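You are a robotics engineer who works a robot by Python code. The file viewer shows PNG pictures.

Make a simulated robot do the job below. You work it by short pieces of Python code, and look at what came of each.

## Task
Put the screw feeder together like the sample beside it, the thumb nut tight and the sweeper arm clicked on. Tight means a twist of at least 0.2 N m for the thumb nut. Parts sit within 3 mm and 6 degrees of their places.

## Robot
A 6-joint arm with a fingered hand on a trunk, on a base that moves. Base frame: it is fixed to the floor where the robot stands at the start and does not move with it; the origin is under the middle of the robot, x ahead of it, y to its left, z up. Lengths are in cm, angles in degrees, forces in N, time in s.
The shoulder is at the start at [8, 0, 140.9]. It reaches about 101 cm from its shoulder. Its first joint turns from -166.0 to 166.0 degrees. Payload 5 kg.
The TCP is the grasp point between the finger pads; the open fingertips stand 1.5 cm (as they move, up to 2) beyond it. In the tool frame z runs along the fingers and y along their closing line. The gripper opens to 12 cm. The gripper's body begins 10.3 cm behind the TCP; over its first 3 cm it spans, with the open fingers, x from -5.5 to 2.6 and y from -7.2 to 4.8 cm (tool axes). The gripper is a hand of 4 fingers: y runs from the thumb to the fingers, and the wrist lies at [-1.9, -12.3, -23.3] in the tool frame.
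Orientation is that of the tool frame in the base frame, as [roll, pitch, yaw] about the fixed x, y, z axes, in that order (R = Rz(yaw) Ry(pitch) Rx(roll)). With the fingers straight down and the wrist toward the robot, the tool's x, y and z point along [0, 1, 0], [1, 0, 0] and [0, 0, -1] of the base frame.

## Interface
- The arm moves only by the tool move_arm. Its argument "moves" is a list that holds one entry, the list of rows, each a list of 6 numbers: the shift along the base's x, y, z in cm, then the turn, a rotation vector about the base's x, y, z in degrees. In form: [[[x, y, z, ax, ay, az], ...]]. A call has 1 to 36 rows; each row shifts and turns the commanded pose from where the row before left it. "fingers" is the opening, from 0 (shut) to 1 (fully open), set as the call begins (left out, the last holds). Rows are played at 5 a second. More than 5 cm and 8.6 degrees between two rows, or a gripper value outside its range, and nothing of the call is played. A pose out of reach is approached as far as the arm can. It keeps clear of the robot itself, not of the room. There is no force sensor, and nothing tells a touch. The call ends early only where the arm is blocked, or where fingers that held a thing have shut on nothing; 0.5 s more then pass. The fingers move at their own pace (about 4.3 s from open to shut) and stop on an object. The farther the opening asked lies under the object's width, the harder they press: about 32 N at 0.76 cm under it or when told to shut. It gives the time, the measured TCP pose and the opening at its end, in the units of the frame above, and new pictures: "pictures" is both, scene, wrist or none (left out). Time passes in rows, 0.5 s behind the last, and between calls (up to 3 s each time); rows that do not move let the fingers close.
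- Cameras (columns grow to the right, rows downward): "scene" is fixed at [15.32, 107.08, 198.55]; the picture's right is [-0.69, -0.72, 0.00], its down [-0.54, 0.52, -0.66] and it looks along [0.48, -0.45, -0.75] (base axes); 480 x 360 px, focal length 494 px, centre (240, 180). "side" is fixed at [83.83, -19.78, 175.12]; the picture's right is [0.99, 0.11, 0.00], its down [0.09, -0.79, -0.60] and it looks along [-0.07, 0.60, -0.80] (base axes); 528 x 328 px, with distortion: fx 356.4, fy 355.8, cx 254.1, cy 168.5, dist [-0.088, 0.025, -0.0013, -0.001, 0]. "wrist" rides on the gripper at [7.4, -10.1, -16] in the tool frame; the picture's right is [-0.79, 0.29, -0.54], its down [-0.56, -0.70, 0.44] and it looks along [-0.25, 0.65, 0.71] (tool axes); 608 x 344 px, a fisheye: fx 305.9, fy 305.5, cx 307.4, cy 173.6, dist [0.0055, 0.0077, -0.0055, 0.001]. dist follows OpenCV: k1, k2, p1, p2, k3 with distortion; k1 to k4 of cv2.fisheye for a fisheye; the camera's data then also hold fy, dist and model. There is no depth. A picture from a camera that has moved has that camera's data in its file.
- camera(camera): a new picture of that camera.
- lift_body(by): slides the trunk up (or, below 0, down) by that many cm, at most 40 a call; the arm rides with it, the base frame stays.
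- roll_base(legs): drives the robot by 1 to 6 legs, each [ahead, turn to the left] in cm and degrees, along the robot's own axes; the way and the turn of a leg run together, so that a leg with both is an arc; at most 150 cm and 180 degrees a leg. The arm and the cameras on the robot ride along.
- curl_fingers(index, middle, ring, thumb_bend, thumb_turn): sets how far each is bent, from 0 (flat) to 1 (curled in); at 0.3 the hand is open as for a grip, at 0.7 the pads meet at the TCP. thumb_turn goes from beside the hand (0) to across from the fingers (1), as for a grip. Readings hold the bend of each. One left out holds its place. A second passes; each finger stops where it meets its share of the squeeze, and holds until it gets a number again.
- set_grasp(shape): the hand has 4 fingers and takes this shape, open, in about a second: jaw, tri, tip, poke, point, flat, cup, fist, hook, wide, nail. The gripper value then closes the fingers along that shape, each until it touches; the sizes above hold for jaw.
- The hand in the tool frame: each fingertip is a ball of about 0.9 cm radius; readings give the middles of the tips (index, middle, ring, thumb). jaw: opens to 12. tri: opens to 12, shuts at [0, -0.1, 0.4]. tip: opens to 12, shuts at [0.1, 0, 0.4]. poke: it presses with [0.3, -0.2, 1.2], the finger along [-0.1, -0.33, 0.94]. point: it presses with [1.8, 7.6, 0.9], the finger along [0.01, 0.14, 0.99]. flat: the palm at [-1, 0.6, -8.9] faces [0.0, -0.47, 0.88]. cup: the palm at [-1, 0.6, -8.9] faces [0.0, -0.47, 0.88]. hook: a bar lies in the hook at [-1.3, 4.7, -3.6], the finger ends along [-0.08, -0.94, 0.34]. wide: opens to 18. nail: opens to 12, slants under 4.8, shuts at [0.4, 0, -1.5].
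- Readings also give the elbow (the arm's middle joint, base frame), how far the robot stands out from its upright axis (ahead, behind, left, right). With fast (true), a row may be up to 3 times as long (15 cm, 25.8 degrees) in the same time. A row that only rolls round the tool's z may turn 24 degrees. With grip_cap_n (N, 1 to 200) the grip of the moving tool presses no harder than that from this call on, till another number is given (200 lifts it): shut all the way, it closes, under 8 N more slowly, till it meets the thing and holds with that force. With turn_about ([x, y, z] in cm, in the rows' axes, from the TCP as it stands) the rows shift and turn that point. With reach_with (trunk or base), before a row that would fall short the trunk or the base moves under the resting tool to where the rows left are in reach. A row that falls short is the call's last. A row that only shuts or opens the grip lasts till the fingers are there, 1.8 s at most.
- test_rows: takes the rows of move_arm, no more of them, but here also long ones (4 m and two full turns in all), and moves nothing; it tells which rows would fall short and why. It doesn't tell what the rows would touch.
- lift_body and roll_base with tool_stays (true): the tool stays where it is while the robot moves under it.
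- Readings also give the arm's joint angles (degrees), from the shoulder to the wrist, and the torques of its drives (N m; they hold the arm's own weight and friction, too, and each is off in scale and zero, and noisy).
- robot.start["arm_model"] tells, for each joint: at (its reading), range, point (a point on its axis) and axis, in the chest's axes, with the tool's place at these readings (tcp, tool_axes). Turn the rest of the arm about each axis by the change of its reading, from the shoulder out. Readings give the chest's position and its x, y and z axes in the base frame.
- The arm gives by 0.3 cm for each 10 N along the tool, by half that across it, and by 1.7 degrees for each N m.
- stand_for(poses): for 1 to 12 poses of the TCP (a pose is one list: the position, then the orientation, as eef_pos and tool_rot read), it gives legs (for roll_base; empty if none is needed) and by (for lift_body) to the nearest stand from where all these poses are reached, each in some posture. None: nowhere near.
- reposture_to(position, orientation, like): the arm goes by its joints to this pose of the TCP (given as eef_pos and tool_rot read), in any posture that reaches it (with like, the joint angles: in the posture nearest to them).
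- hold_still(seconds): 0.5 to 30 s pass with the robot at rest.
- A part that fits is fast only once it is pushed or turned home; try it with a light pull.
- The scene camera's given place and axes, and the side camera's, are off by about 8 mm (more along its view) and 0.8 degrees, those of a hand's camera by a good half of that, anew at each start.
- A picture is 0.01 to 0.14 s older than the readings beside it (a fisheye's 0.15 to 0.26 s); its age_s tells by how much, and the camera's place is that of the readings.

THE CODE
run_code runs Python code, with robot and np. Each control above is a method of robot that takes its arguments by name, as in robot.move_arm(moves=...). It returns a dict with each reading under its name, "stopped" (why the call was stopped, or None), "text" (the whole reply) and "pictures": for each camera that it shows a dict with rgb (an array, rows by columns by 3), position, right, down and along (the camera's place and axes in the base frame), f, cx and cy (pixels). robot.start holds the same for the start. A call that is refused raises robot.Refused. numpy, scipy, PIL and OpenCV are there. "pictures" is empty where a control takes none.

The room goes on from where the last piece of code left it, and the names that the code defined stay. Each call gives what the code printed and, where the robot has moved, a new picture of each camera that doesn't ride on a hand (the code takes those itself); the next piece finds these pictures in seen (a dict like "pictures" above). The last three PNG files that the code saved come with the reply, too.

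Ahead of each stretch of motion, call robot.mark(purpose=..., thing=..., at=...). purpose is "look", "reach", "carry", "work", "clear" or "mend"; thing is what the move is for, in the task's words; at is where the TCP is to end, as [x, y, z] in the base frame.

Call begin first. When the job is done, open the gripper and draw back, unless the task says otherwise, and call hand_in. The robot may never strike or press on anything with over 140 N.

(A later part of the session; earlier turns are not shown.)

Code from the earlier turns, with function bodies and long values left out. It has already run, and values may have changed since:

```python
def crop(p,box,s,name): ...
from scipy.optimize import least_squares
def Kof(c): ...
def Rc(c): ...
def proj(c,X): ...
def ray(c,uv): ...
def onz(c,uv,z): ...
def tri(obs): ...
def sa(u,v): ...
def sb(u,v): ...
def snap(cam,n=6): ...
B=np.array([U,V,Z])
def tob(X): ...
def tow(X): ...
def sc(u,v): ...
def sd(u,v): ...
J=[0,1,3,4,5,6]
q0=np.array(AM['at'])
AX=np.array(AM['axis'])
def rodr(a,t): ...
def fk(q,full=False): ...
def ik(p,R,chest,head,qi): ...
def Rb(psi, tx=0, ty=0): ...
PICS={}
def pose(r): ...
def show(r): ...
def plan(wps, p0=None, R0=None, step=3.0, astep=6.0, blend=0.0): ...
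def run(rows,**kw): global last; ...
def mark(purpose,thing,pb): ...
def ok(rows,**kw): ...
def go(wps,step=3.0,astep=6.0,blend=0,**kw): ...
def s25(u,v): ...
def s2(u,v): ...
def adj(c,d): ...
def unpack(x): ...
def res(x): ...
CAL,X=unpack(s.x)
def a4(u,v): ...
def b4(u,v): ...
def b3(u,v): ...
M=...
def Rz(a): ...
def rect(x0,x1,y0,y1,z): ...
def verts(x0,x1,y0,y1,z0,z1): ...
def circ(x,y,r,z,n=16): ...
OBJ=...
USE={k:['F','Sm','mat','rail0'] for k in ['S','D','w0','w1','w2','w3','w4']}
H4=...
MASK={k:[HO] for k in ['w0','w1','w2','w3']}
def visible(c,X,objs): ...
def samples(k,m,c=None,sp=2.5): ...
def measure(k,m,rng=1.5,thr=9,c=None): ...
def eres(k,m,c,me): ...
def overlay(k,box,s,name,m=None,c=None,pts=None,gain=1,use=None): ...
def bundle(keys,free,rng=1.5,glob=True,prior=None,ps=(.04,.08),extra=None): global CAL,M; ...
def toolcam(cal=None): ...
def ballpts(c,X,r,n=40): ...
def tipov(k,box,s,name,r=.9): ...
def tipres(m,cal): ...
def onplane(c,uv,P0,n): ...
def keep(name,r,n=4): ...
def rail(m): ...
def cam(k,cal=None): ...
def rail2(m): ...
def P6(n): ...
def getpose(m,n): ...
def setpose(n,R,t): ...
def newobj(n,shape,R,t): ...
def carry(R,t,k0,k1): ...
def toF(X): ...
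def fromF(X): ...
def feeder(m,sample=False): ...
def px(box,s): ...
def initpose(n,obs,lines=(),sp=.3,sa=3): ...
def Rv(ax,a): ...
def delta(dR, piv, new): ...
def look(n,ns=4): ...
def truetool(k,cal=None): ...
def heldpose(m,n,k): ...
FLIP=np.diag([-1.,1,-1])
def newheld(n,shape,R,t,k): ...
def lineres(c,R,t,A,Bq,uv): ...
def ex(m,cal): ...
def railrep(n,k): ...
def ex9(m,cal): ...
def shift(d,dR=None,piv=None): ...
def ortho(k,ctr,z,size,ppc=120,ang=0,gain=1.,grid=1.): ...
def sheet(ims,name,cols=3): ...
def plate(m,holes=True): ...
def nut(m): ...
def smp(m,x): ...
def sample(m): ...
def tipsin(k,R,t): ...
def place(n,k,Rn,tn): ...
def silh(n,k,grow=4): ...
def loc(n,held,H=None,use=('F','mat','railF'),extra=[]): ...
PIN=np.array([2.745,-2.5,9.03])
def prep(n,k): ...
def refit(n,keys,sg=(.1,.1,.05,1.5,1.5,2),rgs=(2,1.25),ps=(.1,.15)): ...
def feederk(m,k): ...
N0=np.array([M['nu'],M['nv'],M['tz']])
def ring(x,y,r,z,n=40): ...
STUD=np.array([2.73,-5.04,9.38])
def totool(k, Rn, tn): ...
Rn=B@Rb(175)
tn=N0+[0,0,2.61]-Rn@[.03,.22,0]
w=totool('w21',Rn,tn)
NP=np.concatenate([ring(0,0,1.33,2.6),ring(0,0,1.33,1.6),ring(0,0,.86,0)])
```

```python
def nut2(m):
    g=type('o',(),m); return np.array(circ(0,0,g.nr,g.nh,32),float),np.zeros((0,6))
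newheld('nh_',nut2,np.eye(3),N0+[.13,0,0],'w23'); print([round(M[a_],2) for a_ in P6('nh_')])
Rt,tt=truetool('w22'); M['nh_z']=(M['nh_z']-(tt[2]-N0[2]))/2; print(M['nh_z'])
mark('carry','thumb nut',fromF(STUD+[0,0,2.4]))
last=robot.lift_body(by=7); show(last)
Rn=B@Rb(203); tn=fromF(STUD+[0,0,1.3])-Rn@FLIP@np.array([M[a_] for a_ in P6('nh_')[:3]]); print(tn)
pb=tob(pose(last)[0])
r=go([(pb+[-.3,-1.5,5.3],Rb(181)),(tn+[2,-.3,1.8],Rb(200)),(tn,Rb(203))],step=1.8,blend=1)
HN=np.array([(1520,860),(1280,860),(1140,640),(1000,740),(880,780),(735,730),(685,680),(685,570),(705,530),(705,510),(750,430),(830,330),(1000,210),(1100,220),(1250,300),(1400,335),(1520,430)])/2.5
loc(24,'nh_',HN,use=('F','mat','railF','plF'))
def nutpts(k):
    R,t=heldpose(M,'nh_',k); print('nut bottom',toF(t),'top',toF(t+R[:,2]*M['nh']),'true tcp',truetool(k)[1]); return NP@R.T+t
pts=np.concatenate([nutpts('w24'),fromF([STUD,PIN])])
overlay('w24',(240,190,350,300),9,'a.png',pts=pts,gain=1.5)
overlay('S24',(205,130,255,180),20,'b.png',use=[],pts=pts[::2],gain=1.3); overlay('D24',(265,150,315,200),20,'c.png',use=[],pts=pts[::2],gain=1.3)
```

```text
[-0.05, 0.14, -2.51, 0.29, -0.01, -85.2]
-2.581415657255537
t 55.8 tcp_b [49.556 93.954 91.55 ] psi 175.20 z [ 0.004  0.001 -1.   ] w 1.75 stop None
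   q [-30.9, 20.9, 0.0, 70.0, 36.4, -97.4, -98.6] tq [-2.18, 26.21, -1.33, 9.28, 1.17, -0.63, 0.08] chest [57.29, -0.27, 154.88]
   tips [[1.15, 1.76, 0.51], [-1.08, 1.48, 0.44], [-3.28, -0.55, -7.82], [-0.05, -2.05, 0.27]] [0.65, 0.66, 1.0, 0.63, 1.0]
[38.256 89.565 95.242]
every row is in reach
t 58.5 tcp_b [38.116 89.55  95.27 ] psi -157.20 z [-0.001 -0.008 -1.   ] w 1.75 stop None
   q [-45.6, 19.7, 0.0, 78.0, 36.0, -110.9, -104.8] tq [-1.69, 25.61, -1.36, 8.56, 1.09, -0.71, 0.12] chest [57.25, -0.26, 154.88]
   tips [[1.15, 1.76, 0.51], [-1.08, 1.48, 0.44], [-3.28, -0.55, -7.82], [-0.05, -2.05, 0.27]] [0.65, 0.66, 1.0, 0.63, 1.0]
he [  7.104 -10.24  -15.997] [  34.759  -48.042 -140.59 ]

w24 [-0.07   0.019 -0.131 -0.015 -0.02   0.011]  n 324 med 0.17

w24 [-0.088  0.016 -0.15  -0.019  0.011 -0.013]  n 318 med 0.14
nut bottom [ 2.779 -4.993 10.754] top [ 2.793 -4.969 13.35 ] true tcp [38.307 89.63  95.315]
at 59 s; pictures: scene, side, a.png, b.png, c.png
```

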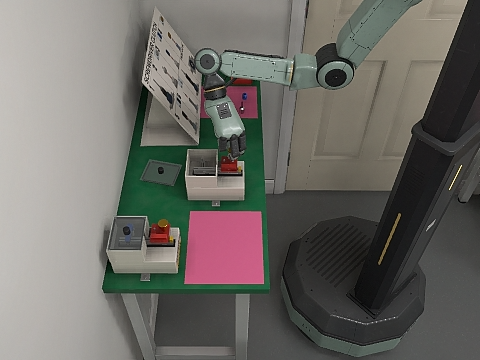

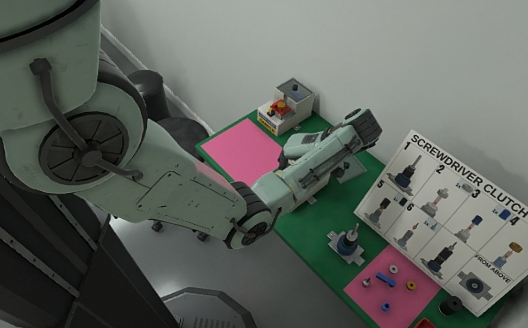

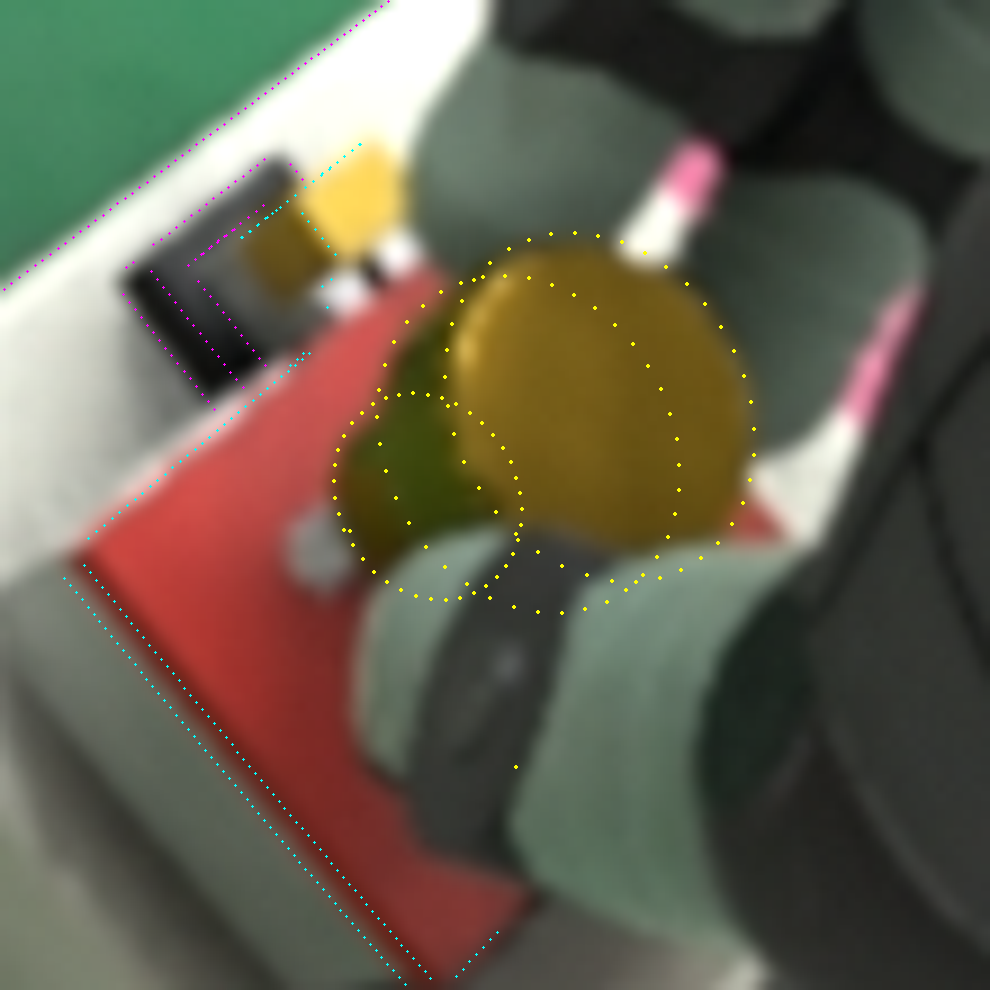

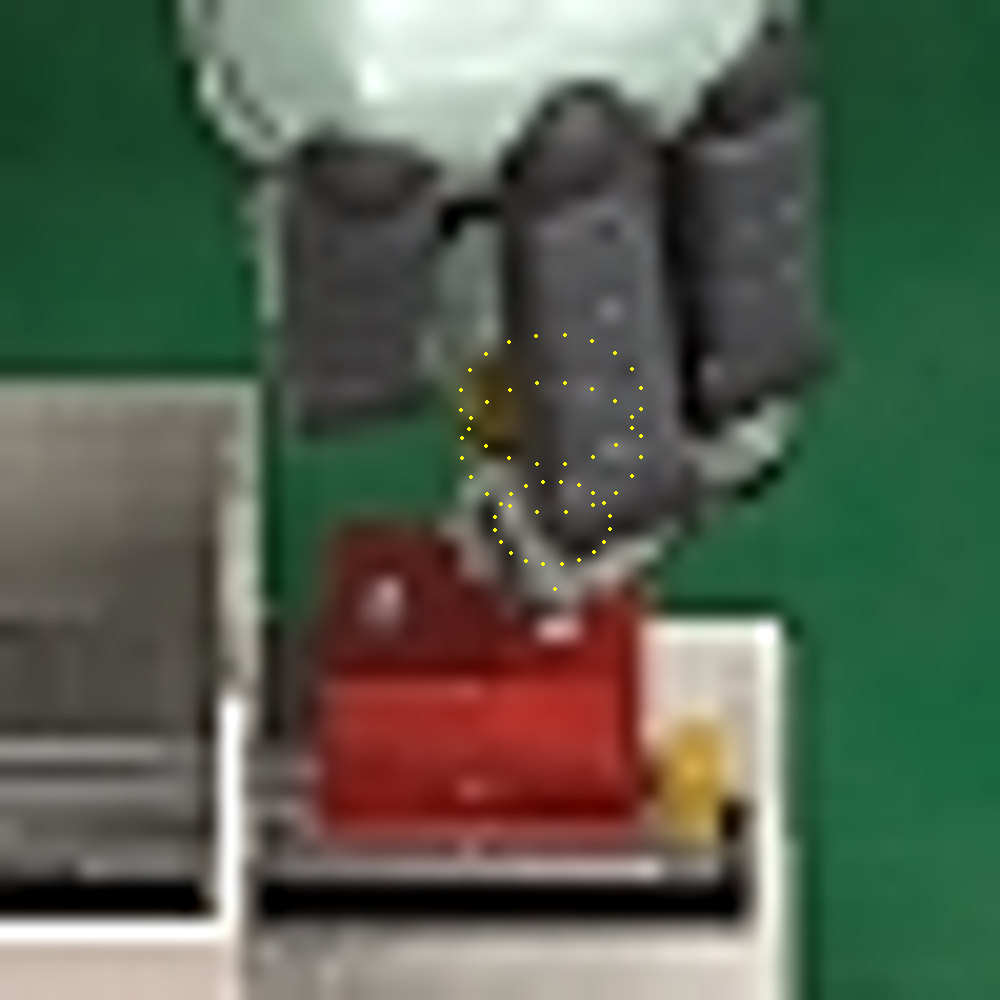

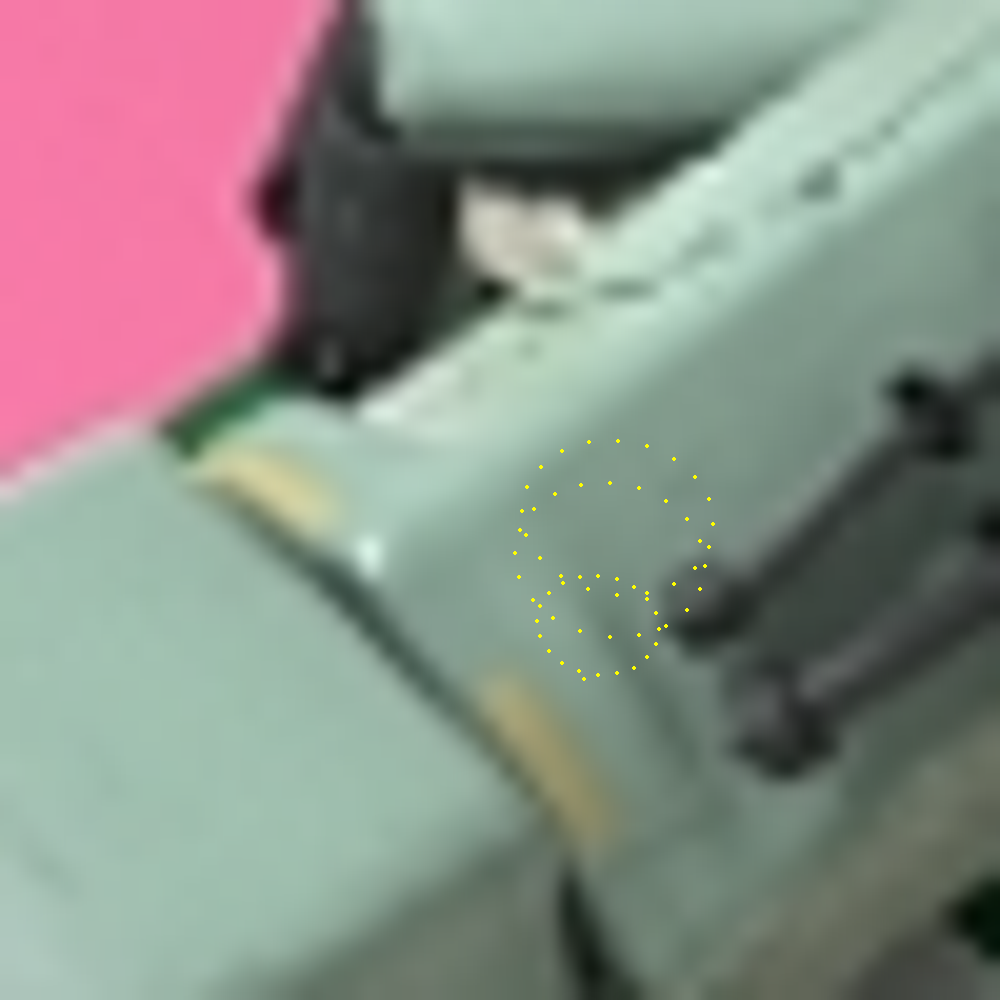

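```python
M['nr2']=1.3; M['nsr']=.84
def nut3(m):
    g=type('o',(),m); return np.array(circ(0,0,g.nr2,g.nh,32),float),np.zeros((0,6))
OBJ['nh_']=lambda m,k: heldpose(m,'nh_',k)+nut3(m)
TH=np.array([(1520,860),(1280,860),(1140,640),(1000,740),(880,780),(735,730),(690,690),(695,630),(740,612),(820,615),(860,540),(1520,430)])/2.5
PICS['w24n']=PICS['w24']; CAL['w24n']=CAL['w24']; USE['w24n']=['nh_']; MASK['w24n']=[TH]
bundle(['w24n'],['nh_x','nh_y','nr2'],1.75,glob=False)
NP=np.concatenate([ring(0,0,M['nr2'],M['nh']),ring(0,0,.84,0)])
SP=fromF(np.concatenate([ring(STUD[0],STUD[1],.3,8.62,16),[STUD]]))
pts=np.concatenate([nutpts('w24'),SP])
overlay('w24',(260,205,335,270),14,'a.png',pts=pts,gain=1.8,use=[])
```

```text
nh_x=-0.010(0.029) nh_y=0.110(0.052) nr2=1.302(0.028)
w24n [-0. -0. -0. -0. -0.  0.]  n 14 med 0.12
nut bottom [ 2.789 -4.946 10.754] top [ 2.803 -4.921 13.349] true tcp [38.307 89.63  95.315]
at 59 s; pictures: a.png
```

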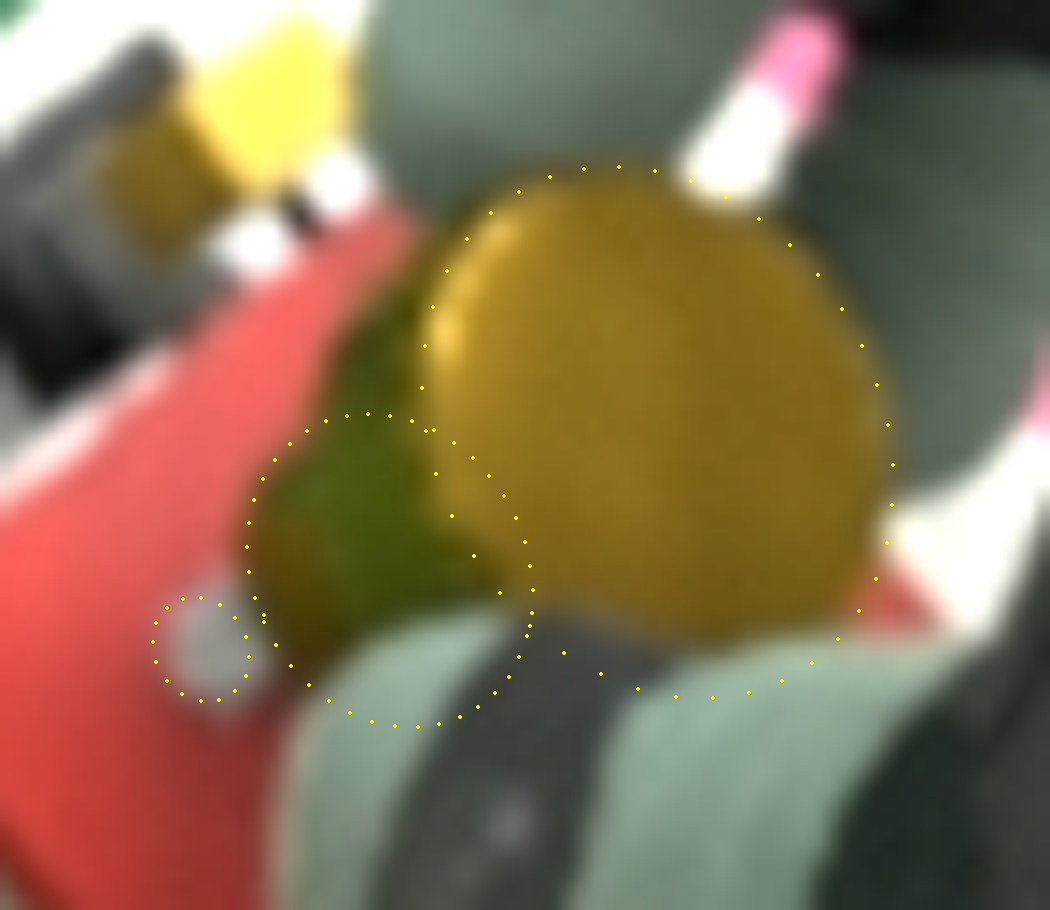

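```python
STUD=np.array([2.72,-4.99,9.38]); SP=fromF(np.concatenate([ring(STUD[0],STUD[1],.3,8.62,16),[STUD],[PIN]]))
R,t=heldpose(M,'nh_','w24')
r=go([shift([-.07,-.03,-1.2],Rv('x',.4)@Rv('y',-.2),t)],step=.35)
loc(25,'nh_',HN,use=('F','mat','railF','plF'))
pts=np.concatenate([nutpts('w25'),SP])
overlay('w25',(240,190,350,300),9,'a.png',pts=pts,gain=1.6)
```

```text
every row is in reach
t 59.9 tcp_b [38.289 89.672 94.1  ] psi -157.20 z [-0.002  0.001 -1.   ] w 1.75 stop None
   q [-45.5, 19.3, 0.0, 76.7, 35.6, -109.1, -106.2] tq [-2.31, 26.14, -1.25, 8.86, 1.03, -0.81, 0.05] chest [57.26, -0.28, 154.88]
   tips [[1.15, 1.76, 0.51], [-1.08, 1.48, 0.44], [-3.28, -0.55, -7.82], [-0.05, -2.05, 0.27]] [0.65, 0.66, 1.0, 0.63, 1.0]
he [  7.443 -10.075 -16.041] [  34.919  -48.184 -140.546]

w25 [-0.009 -0.145  0.022  0.055  0.131  0.07 ]  n 314 med 0.20

w25 [ 0.015 -0.186  0.018 -0.001  0.097  0.019]  n 338 med 0.18
nut bottom [ 2.654 -4.978  9.645] top [ 2.677 -4.977 12.241] true tcp [38.181 89.575 94.207]
at 60 s; pictures: scene, side, a.png
```

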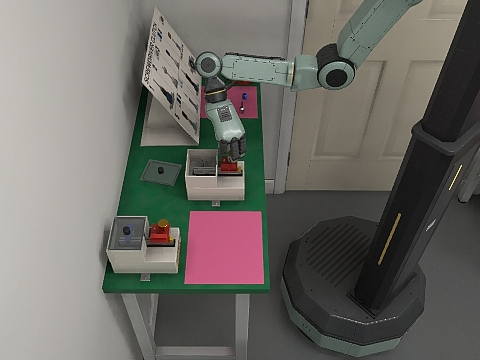

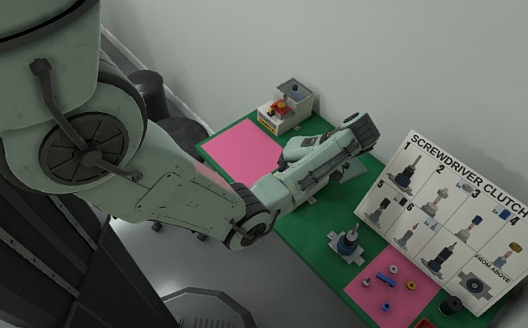

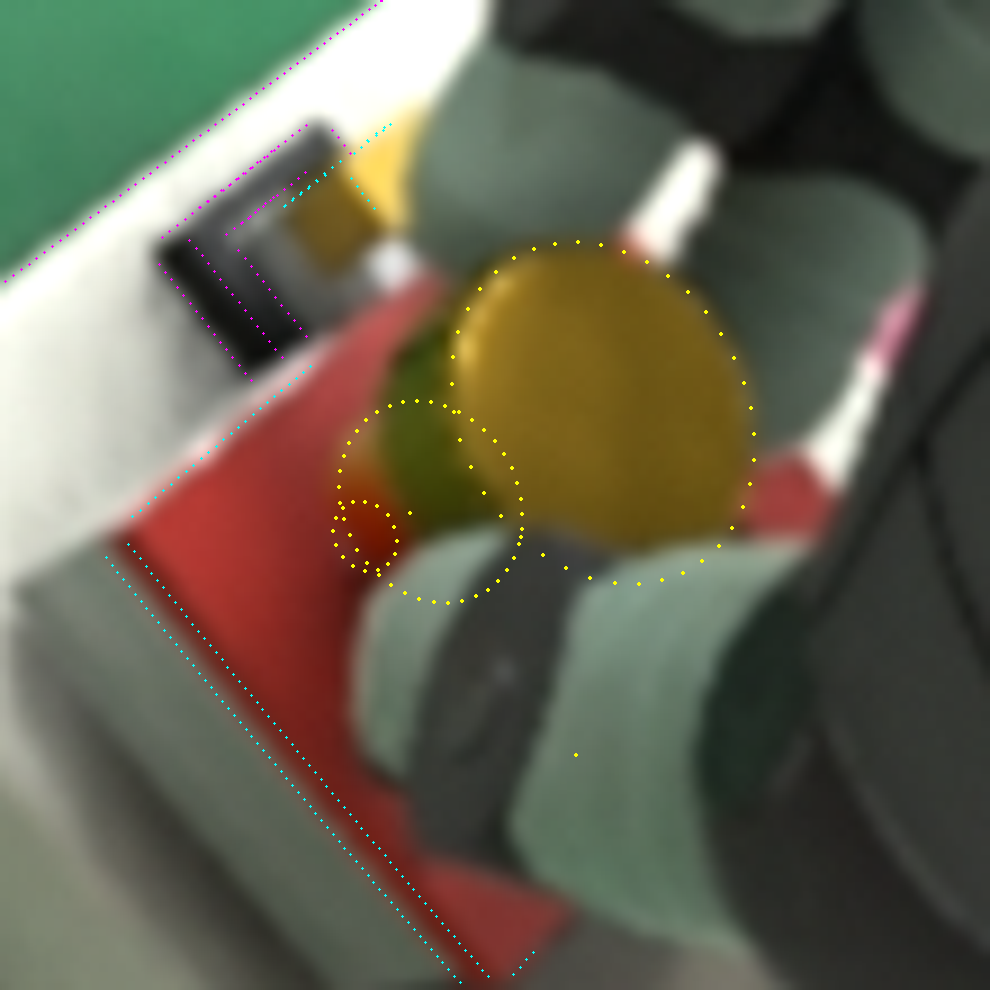

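```python
r=go([shift([.04,-.01,-.2]),shift([.04,-.01,-.6])],step=.2)
loc(26,'nh_',HN,use=('F','mat','railF','plF'))
pts=np.concatenate([nutpts('w26'),SP])
overlay('w26',(240,190,350,300),9,'a.png',pts=pts,gain=1.6)
overlay('w26',(0,0,608,344),2.5,'b.png')
```

```text
every row is in reach
t 61.3 tcp_b [38.2   89.547 93.67 ] psi -157.20 z [-0.001  0.002 -1.   ] w 1.69 stop None
   q [-45.5, 19.3, 0.0, 76.0, 35.4, -108.5, -106.6] tq [-2.2, 22.59, -1.3, 6.47, 0.71, -0.14, -0.13] chest [57.34, -0.29, 154.91]
   tips [[1.08, 1.61, 0.53], [-1.08, 1.48, 0.44], [-3.28, -0.55, -7.82], [-0.09, -2.01, 0.29]] [0.65, 0.66, 1.0, 0.63, 1.0]
he [  7.198 -10.128 -16.053] [  34.877  -48.034 -140.533]

w26 [-0.043 -0.058  0.01   0.018  0.038  0.068]  n 330 med 0.17

w26 [-0.05  -0.074 -0.016  0.001  0.068  0.047]  n 317 med 0.15
nut bottom [ 2.682 -4.998  9.146] top [ 2.699 -4.998 11.742] true tcp [38.203 89.554 93.708]
at 61 s; pictures: scene, side, a.png, b.png
```

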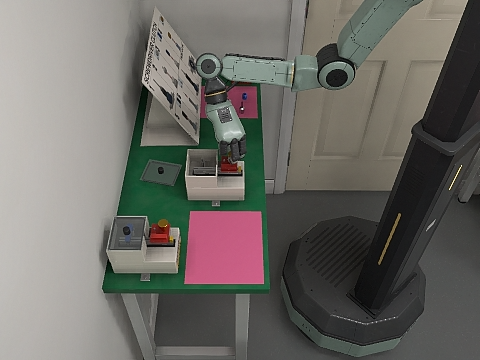

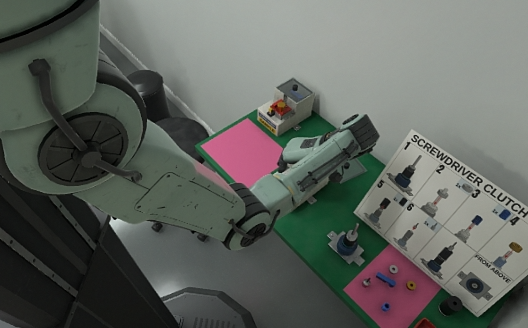

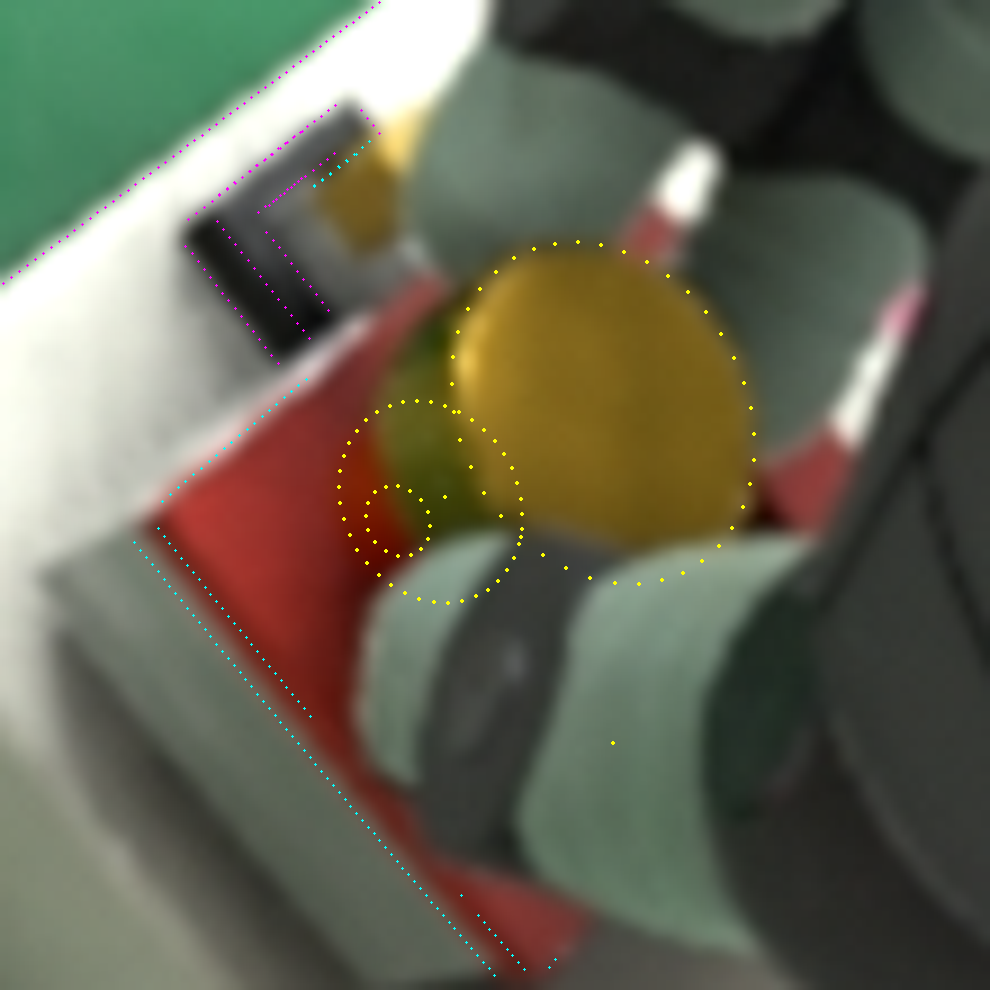

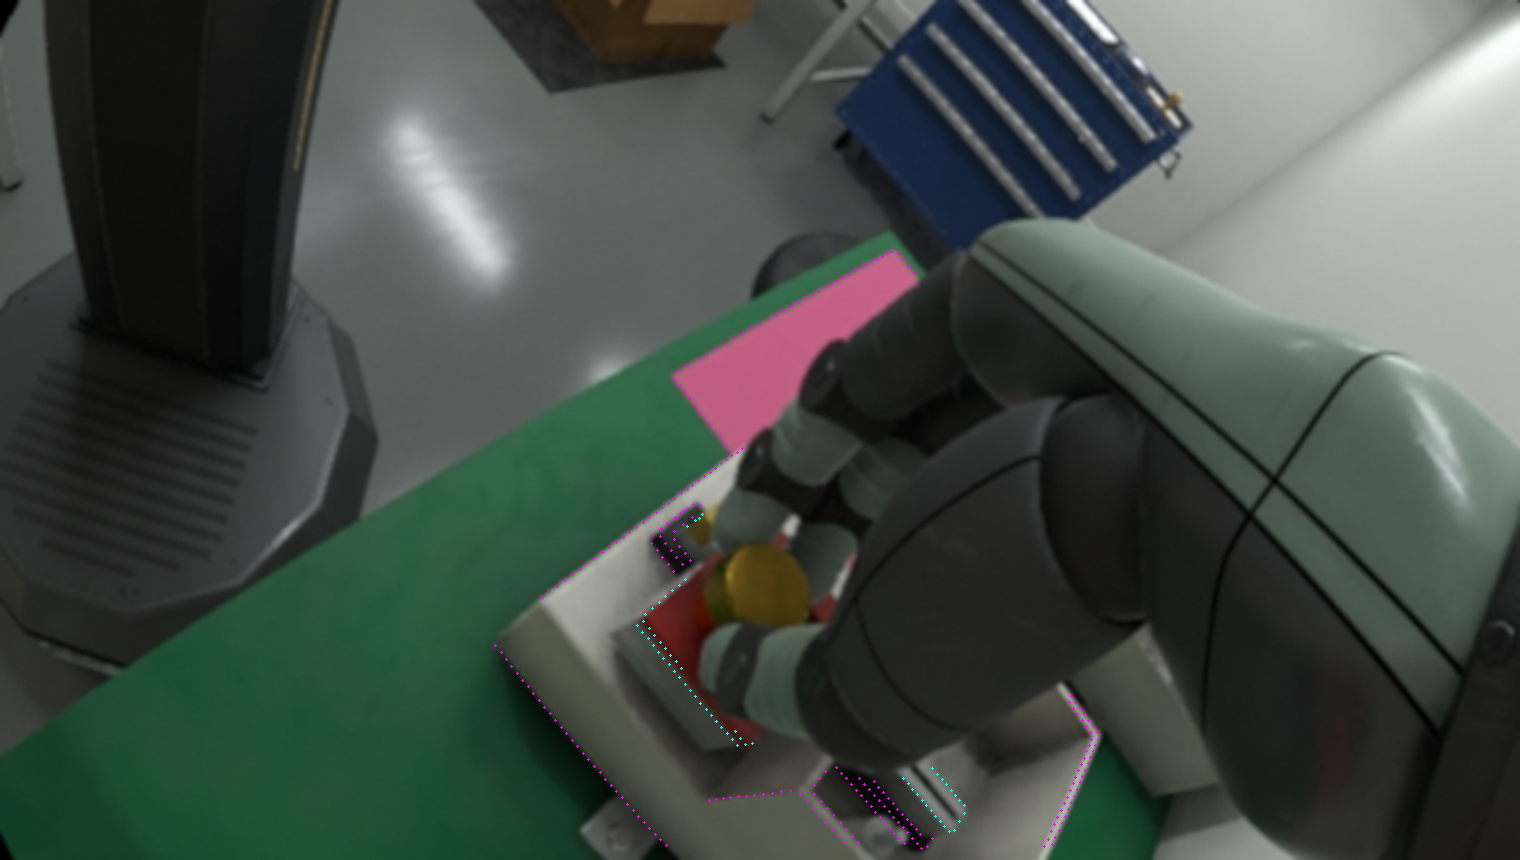

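```python
def turnrows(ang,dz=0,astep=8.4,axis_t=(0,.11,0),dxy=(0,0)):
    p_,R_=pose(last); off=R_@np.array(axis_t); off[2]=0
    n=int(np.ceil(abs(ang)/astep))+1; w=np.minimum(np.minimum(np.arange(1,n+1),np.arange(n,0,-1))/2,1); s=np.r_[0,np.cumsum(w)]/w.sum()
    ps=[off-Rz(ang*x)@off+tow([dxy[0],dxy[1],dz])*x for x in s]
    return [[float(v) for v in np.r_[ps[i+1]-ps[i],0,0,ang*(s[i+1]-s[i])]] for i in range(n)]
mark('work','thumb nut',tob(pose(last)[0]))
rows=turnrows(-103,-.03); assert ok(rows); r=run(rows)
loc(27,'nh_',HN,use=('F','mat','railF','plF','Sm'))
pts=np.concatenate([nutpts('w27'),SP])
overlay('w27',(240,190,350,300),9,'a.png',pts=pts,gain=1.6)
overlay('S27',(205,130,255,180),20,'b.png',use=[],pts=pts[::2],gain=1.3); overlay('D27',(265,150,315,200),20,'c.png',use=[],pts=pts[::2],gain=1.3)
```

```text
every row is in reach
t 64.6 tcp_b [38.369 89.515 93.74 ] psi 99.80 z [ 0.003  0.001 -1.   ] w 1.74 stop None
   q [-56.2, -6.5, 0.0, 108.1, 0.1, -64.6, -0.5] tq [-4.16, 12.81, -1.2, 9.27, 0.48, 1.23, 0.23] chest [57.38, -0.3, 154.9]
   tips [[1.08, 1.61, 0.53], [-1.16, 1.56, 0.49], [-3.28, -0.55, -7.82], [-0.09, -2.01, 0.29]] [0.65, 0.66, 1.0, 0.63, 1.0]
he [  7.528  -9.986 -16.006] [  34.847  -47.993 -140.691]

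w27 [-0.028  0.035 -0.044  0.098 -0.378 -0.201]  n 657 med 0.26

w27 [-0.047  0.028 -0.043  0.107 -0.377 -0.248]  n 731 med 0.24
nut bottom [ 2.794 -4.988  9.116] top [ 2.792 -4.993 11.712] true tcp [38.238 89.418 93.678]
at 65 s; pictures: scene, side, a.png, b.png, c.png
```

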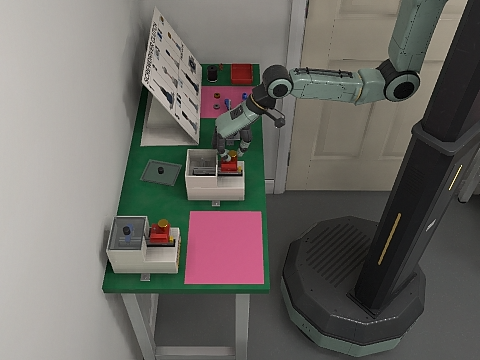

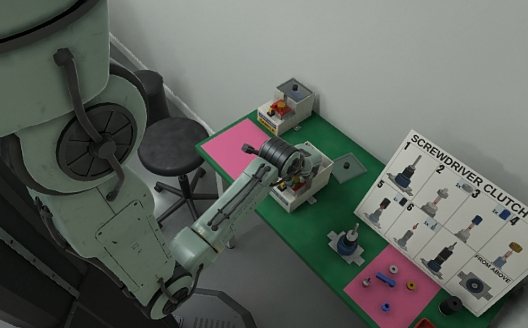

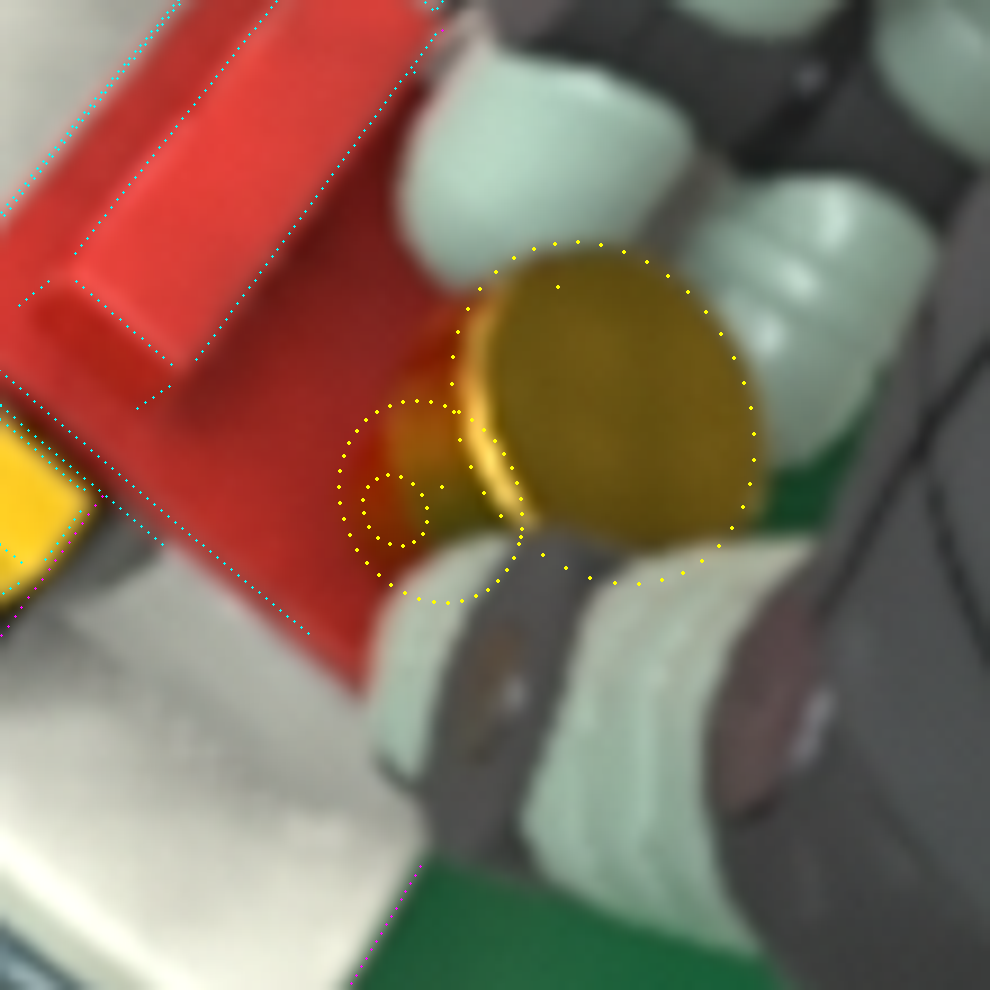

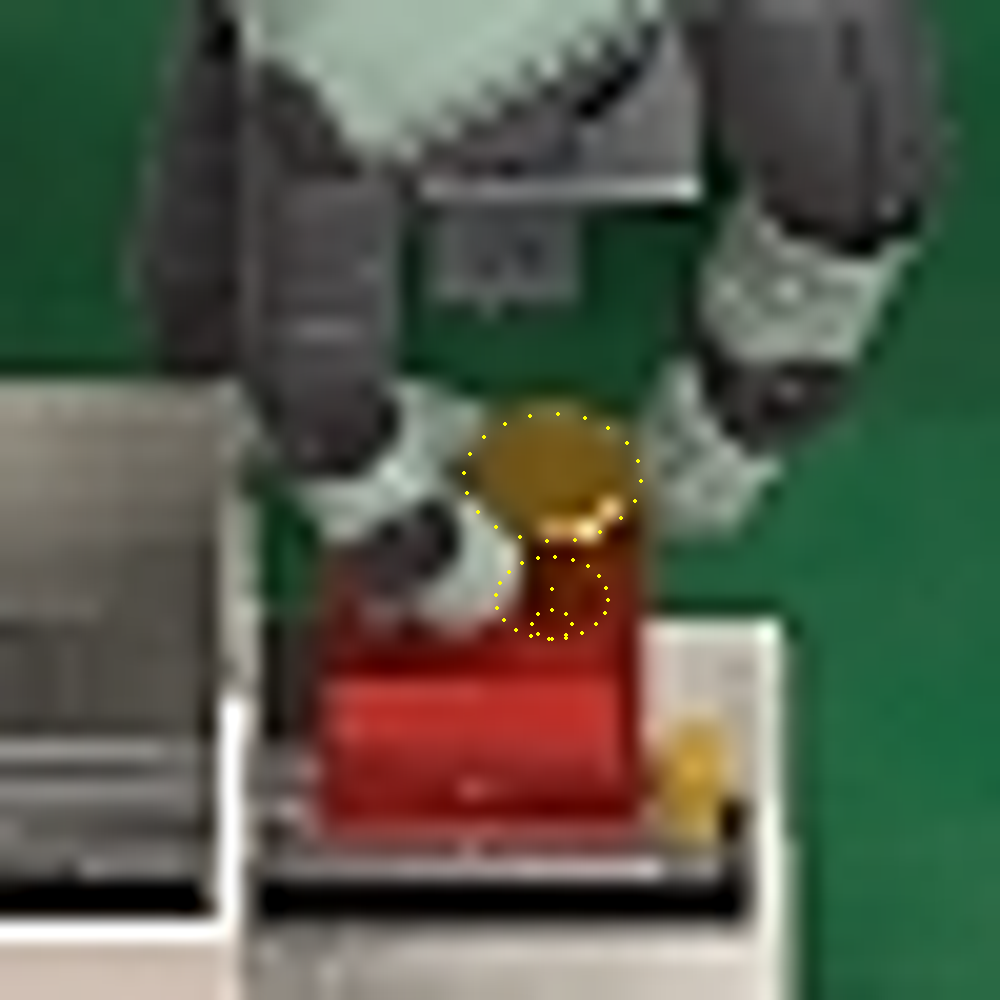

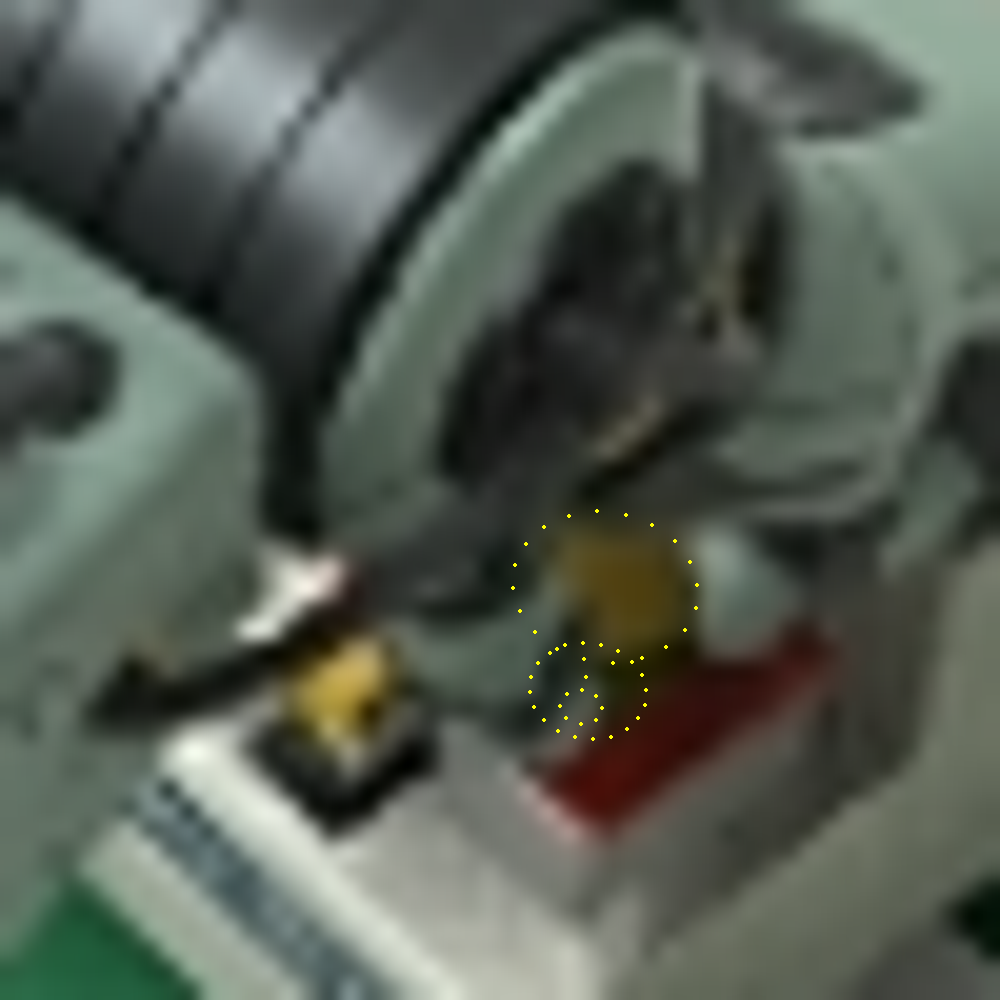

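```python
def linkR(q):
    R=np.eye(3); Rs=[]
    for j in J: R=R@rodr(AX[j]/np.linalg.norm(AX[j]),np.radians(q[j]-q0[j])); Rs.append(R)
    return Rs
def gtor(q,x):
    p,Rt,pts,axs=fk(q,True); Rs=linkR(q); mom=np.zeros((6,3))
    mom[1]=Rs[1]@x[0:3]; mom[2]=Rs[2]@x[3:6]; mom[3]=Rs[3]@x[6:9]; mom[5]=Rt@x[9:12]
    return np.array([axs[j]@np.cross(mom[j:].sum(0),[0,0,1.]) for j in range(6)])*(1+x[18:24])+x[12:18]
FREE=['w1','w3','w4','w5','w6','w7','w8','w11','w12','w15','w16','w17','w20','w21','w22','w23','w24','w25']
def fitg():
    global GX
    dat=[(PICS[k]['r']['joint angles'],np.array(PICS[k]['r']['joint torques'])[J]) for k in FREE]
    f=lambda x: np.r_[np.concatenate([(gtor(q,x)-t)/SG for q,t in dat]),x[:6]/50,x[6:9]/.3,x[18:]/.05]
    s=least_squares(f,np.zeros(24)); GX=s.x; print(GX,np.std([(gtor(q,GX)-t) for q,t in dat],0))
SG=np.array([.4,.7,.4,.1,.1,.04]); fitg()
def force(r,mz=False):
    q=r['joint angles']; d=np.array(r['joint torques'])[J]-gtor(q,GX); p,Rt,pts,axs=fk(q,True); p=p+Rt@[0,0,1.]
    A=np.cross(axs,(p-pts)/100)
    if mz: A=np.c_[A,axs[:,2]]
    x=np.linalg.lstsq(A/SG[:,None],d/SG,rcond=None)[0]; sg=np.sqrt(np.diag(np.linalg.inv((A/SG[:,None]).T@(A/SG[:,None]))))
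    return np.round(np.r_[tob(x[:3]),x[3:],sg[3:]],2)
for k in ('w9','w10','w13','w14','w18','w19','w25','w26','w27'): print(k,'hand pushes with',force(PICS[k]['r']),force(PICS[k]['r'],True))
```

```text
[  6.254  28.189 -16.153   2.608  11.646   6.311  -0.241  -0.193   0.279   0.159   1.464   2.543  -2.352  -2.607  -4.171   0.067  -0.156  -0.035
  -0.     -0.003   0.011  -0.029   0.02    0.006] [0.395 0.504 0.298 0.08  0.056 0.052]
w9 hand pushes with [ 1.82 -0.18  1.99] [ 1.79 -0.16  1.89 -0.06  0.05]
w10 hand pushes with [ 2.76 -1.54  0.46] [ 2.78 -1.55  0.54  0.05  0.05]
w13 hand pushes with [ 0.15  0.91 -5.16] [ 0.13  0.94 -5.19  0.01  0.05]
w14 hand pushes with [-0.35  0.69 -2.83] [-0.35  0.68 -2.81 -0.    0.05]
w18 hand pushes with [-0.58  0.03 -0.19] [-0.6   0.11 -0.32 -0.06  0.05]
w19 hand pushes with [ -1.77   1.59 -10.11] [ -1.75   1.54 -10.02   0.04   0.05]
w25 hand pushes with [ 0.27 -0.1   0.96] [ 0.31 -0.13  1.02  0.04  0.05]
w26 hand pushes with [-1.57  0.72 -7.22] [-1.5   0.66 -7.1   0.07  0.05]
w27 hand pushes with [-2.65  1.53 -4.51] [-2.46  1.42 -4.46 -0.1   0.05]
at 65 s; pictures: none, as the robot has not moved
```

```python
rows=turnrows(-98,-.03,dxy=(.04,-.03)); assert ok(rows); r=run(rows); print(force(r,True))
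loc(28,'nh_',HN,use=('F','mat','railF','plF','Sm'))
pts=np.concatenate([nutpts('w28'),SP])
overlay('w28',(240,190,350,300),9,'a.png',pts=pts,gain=1.6)
overlay('w28',(0,0,608,344),2.5,'b.png'); overlay('D28',(265,150,315,200),20,'c.png',use=[],pts=pts[::2],gain=1.3)
```

```text
every row is in reach
t 67.4 tcp_b [38.148 89.429 93.72 ] psi 2.20 z [-0.004  0.003 -1.   ] w 1.86 stop None
   q [-73.9, 13.2, 0.0, 84.7, -35.7, -110.9, 105.7] tq [-2.25, 23.02, -1.28, 7.79, -0.32, 0.61, 0.13] chest [57.34, -0.29, 154.91]
   tips [[1.21, 1.58, 0.49], [-1.23, 1.44, 0.36], [-3.28, -0.55, -7.82], [0.07, -1.87, 0.25]] [0.65, 0.66, 1.0, 0.62, 1.0]
[-1.49  3.21 -6.18 -0.01  0.05]
he [  7.423 -10.002 -15.909] [  34.83   -48.25  -140.576]

w28 [ 0.007  0.019  0.047 -0.014 -0.057 -0.134]  n 402 med 0.88

w28 [ 0.008  0.03   0.026  0.022 -0.029 -0.114]  n 258 med 0.46
nut bottom [ 2.838 -5.092  9.109] top [ 2.833 -5.099 11.704] true tcp [38.155 89.391 93.671]
at 67 s; pictures: scene, side, a.png, b.png, c.png
```

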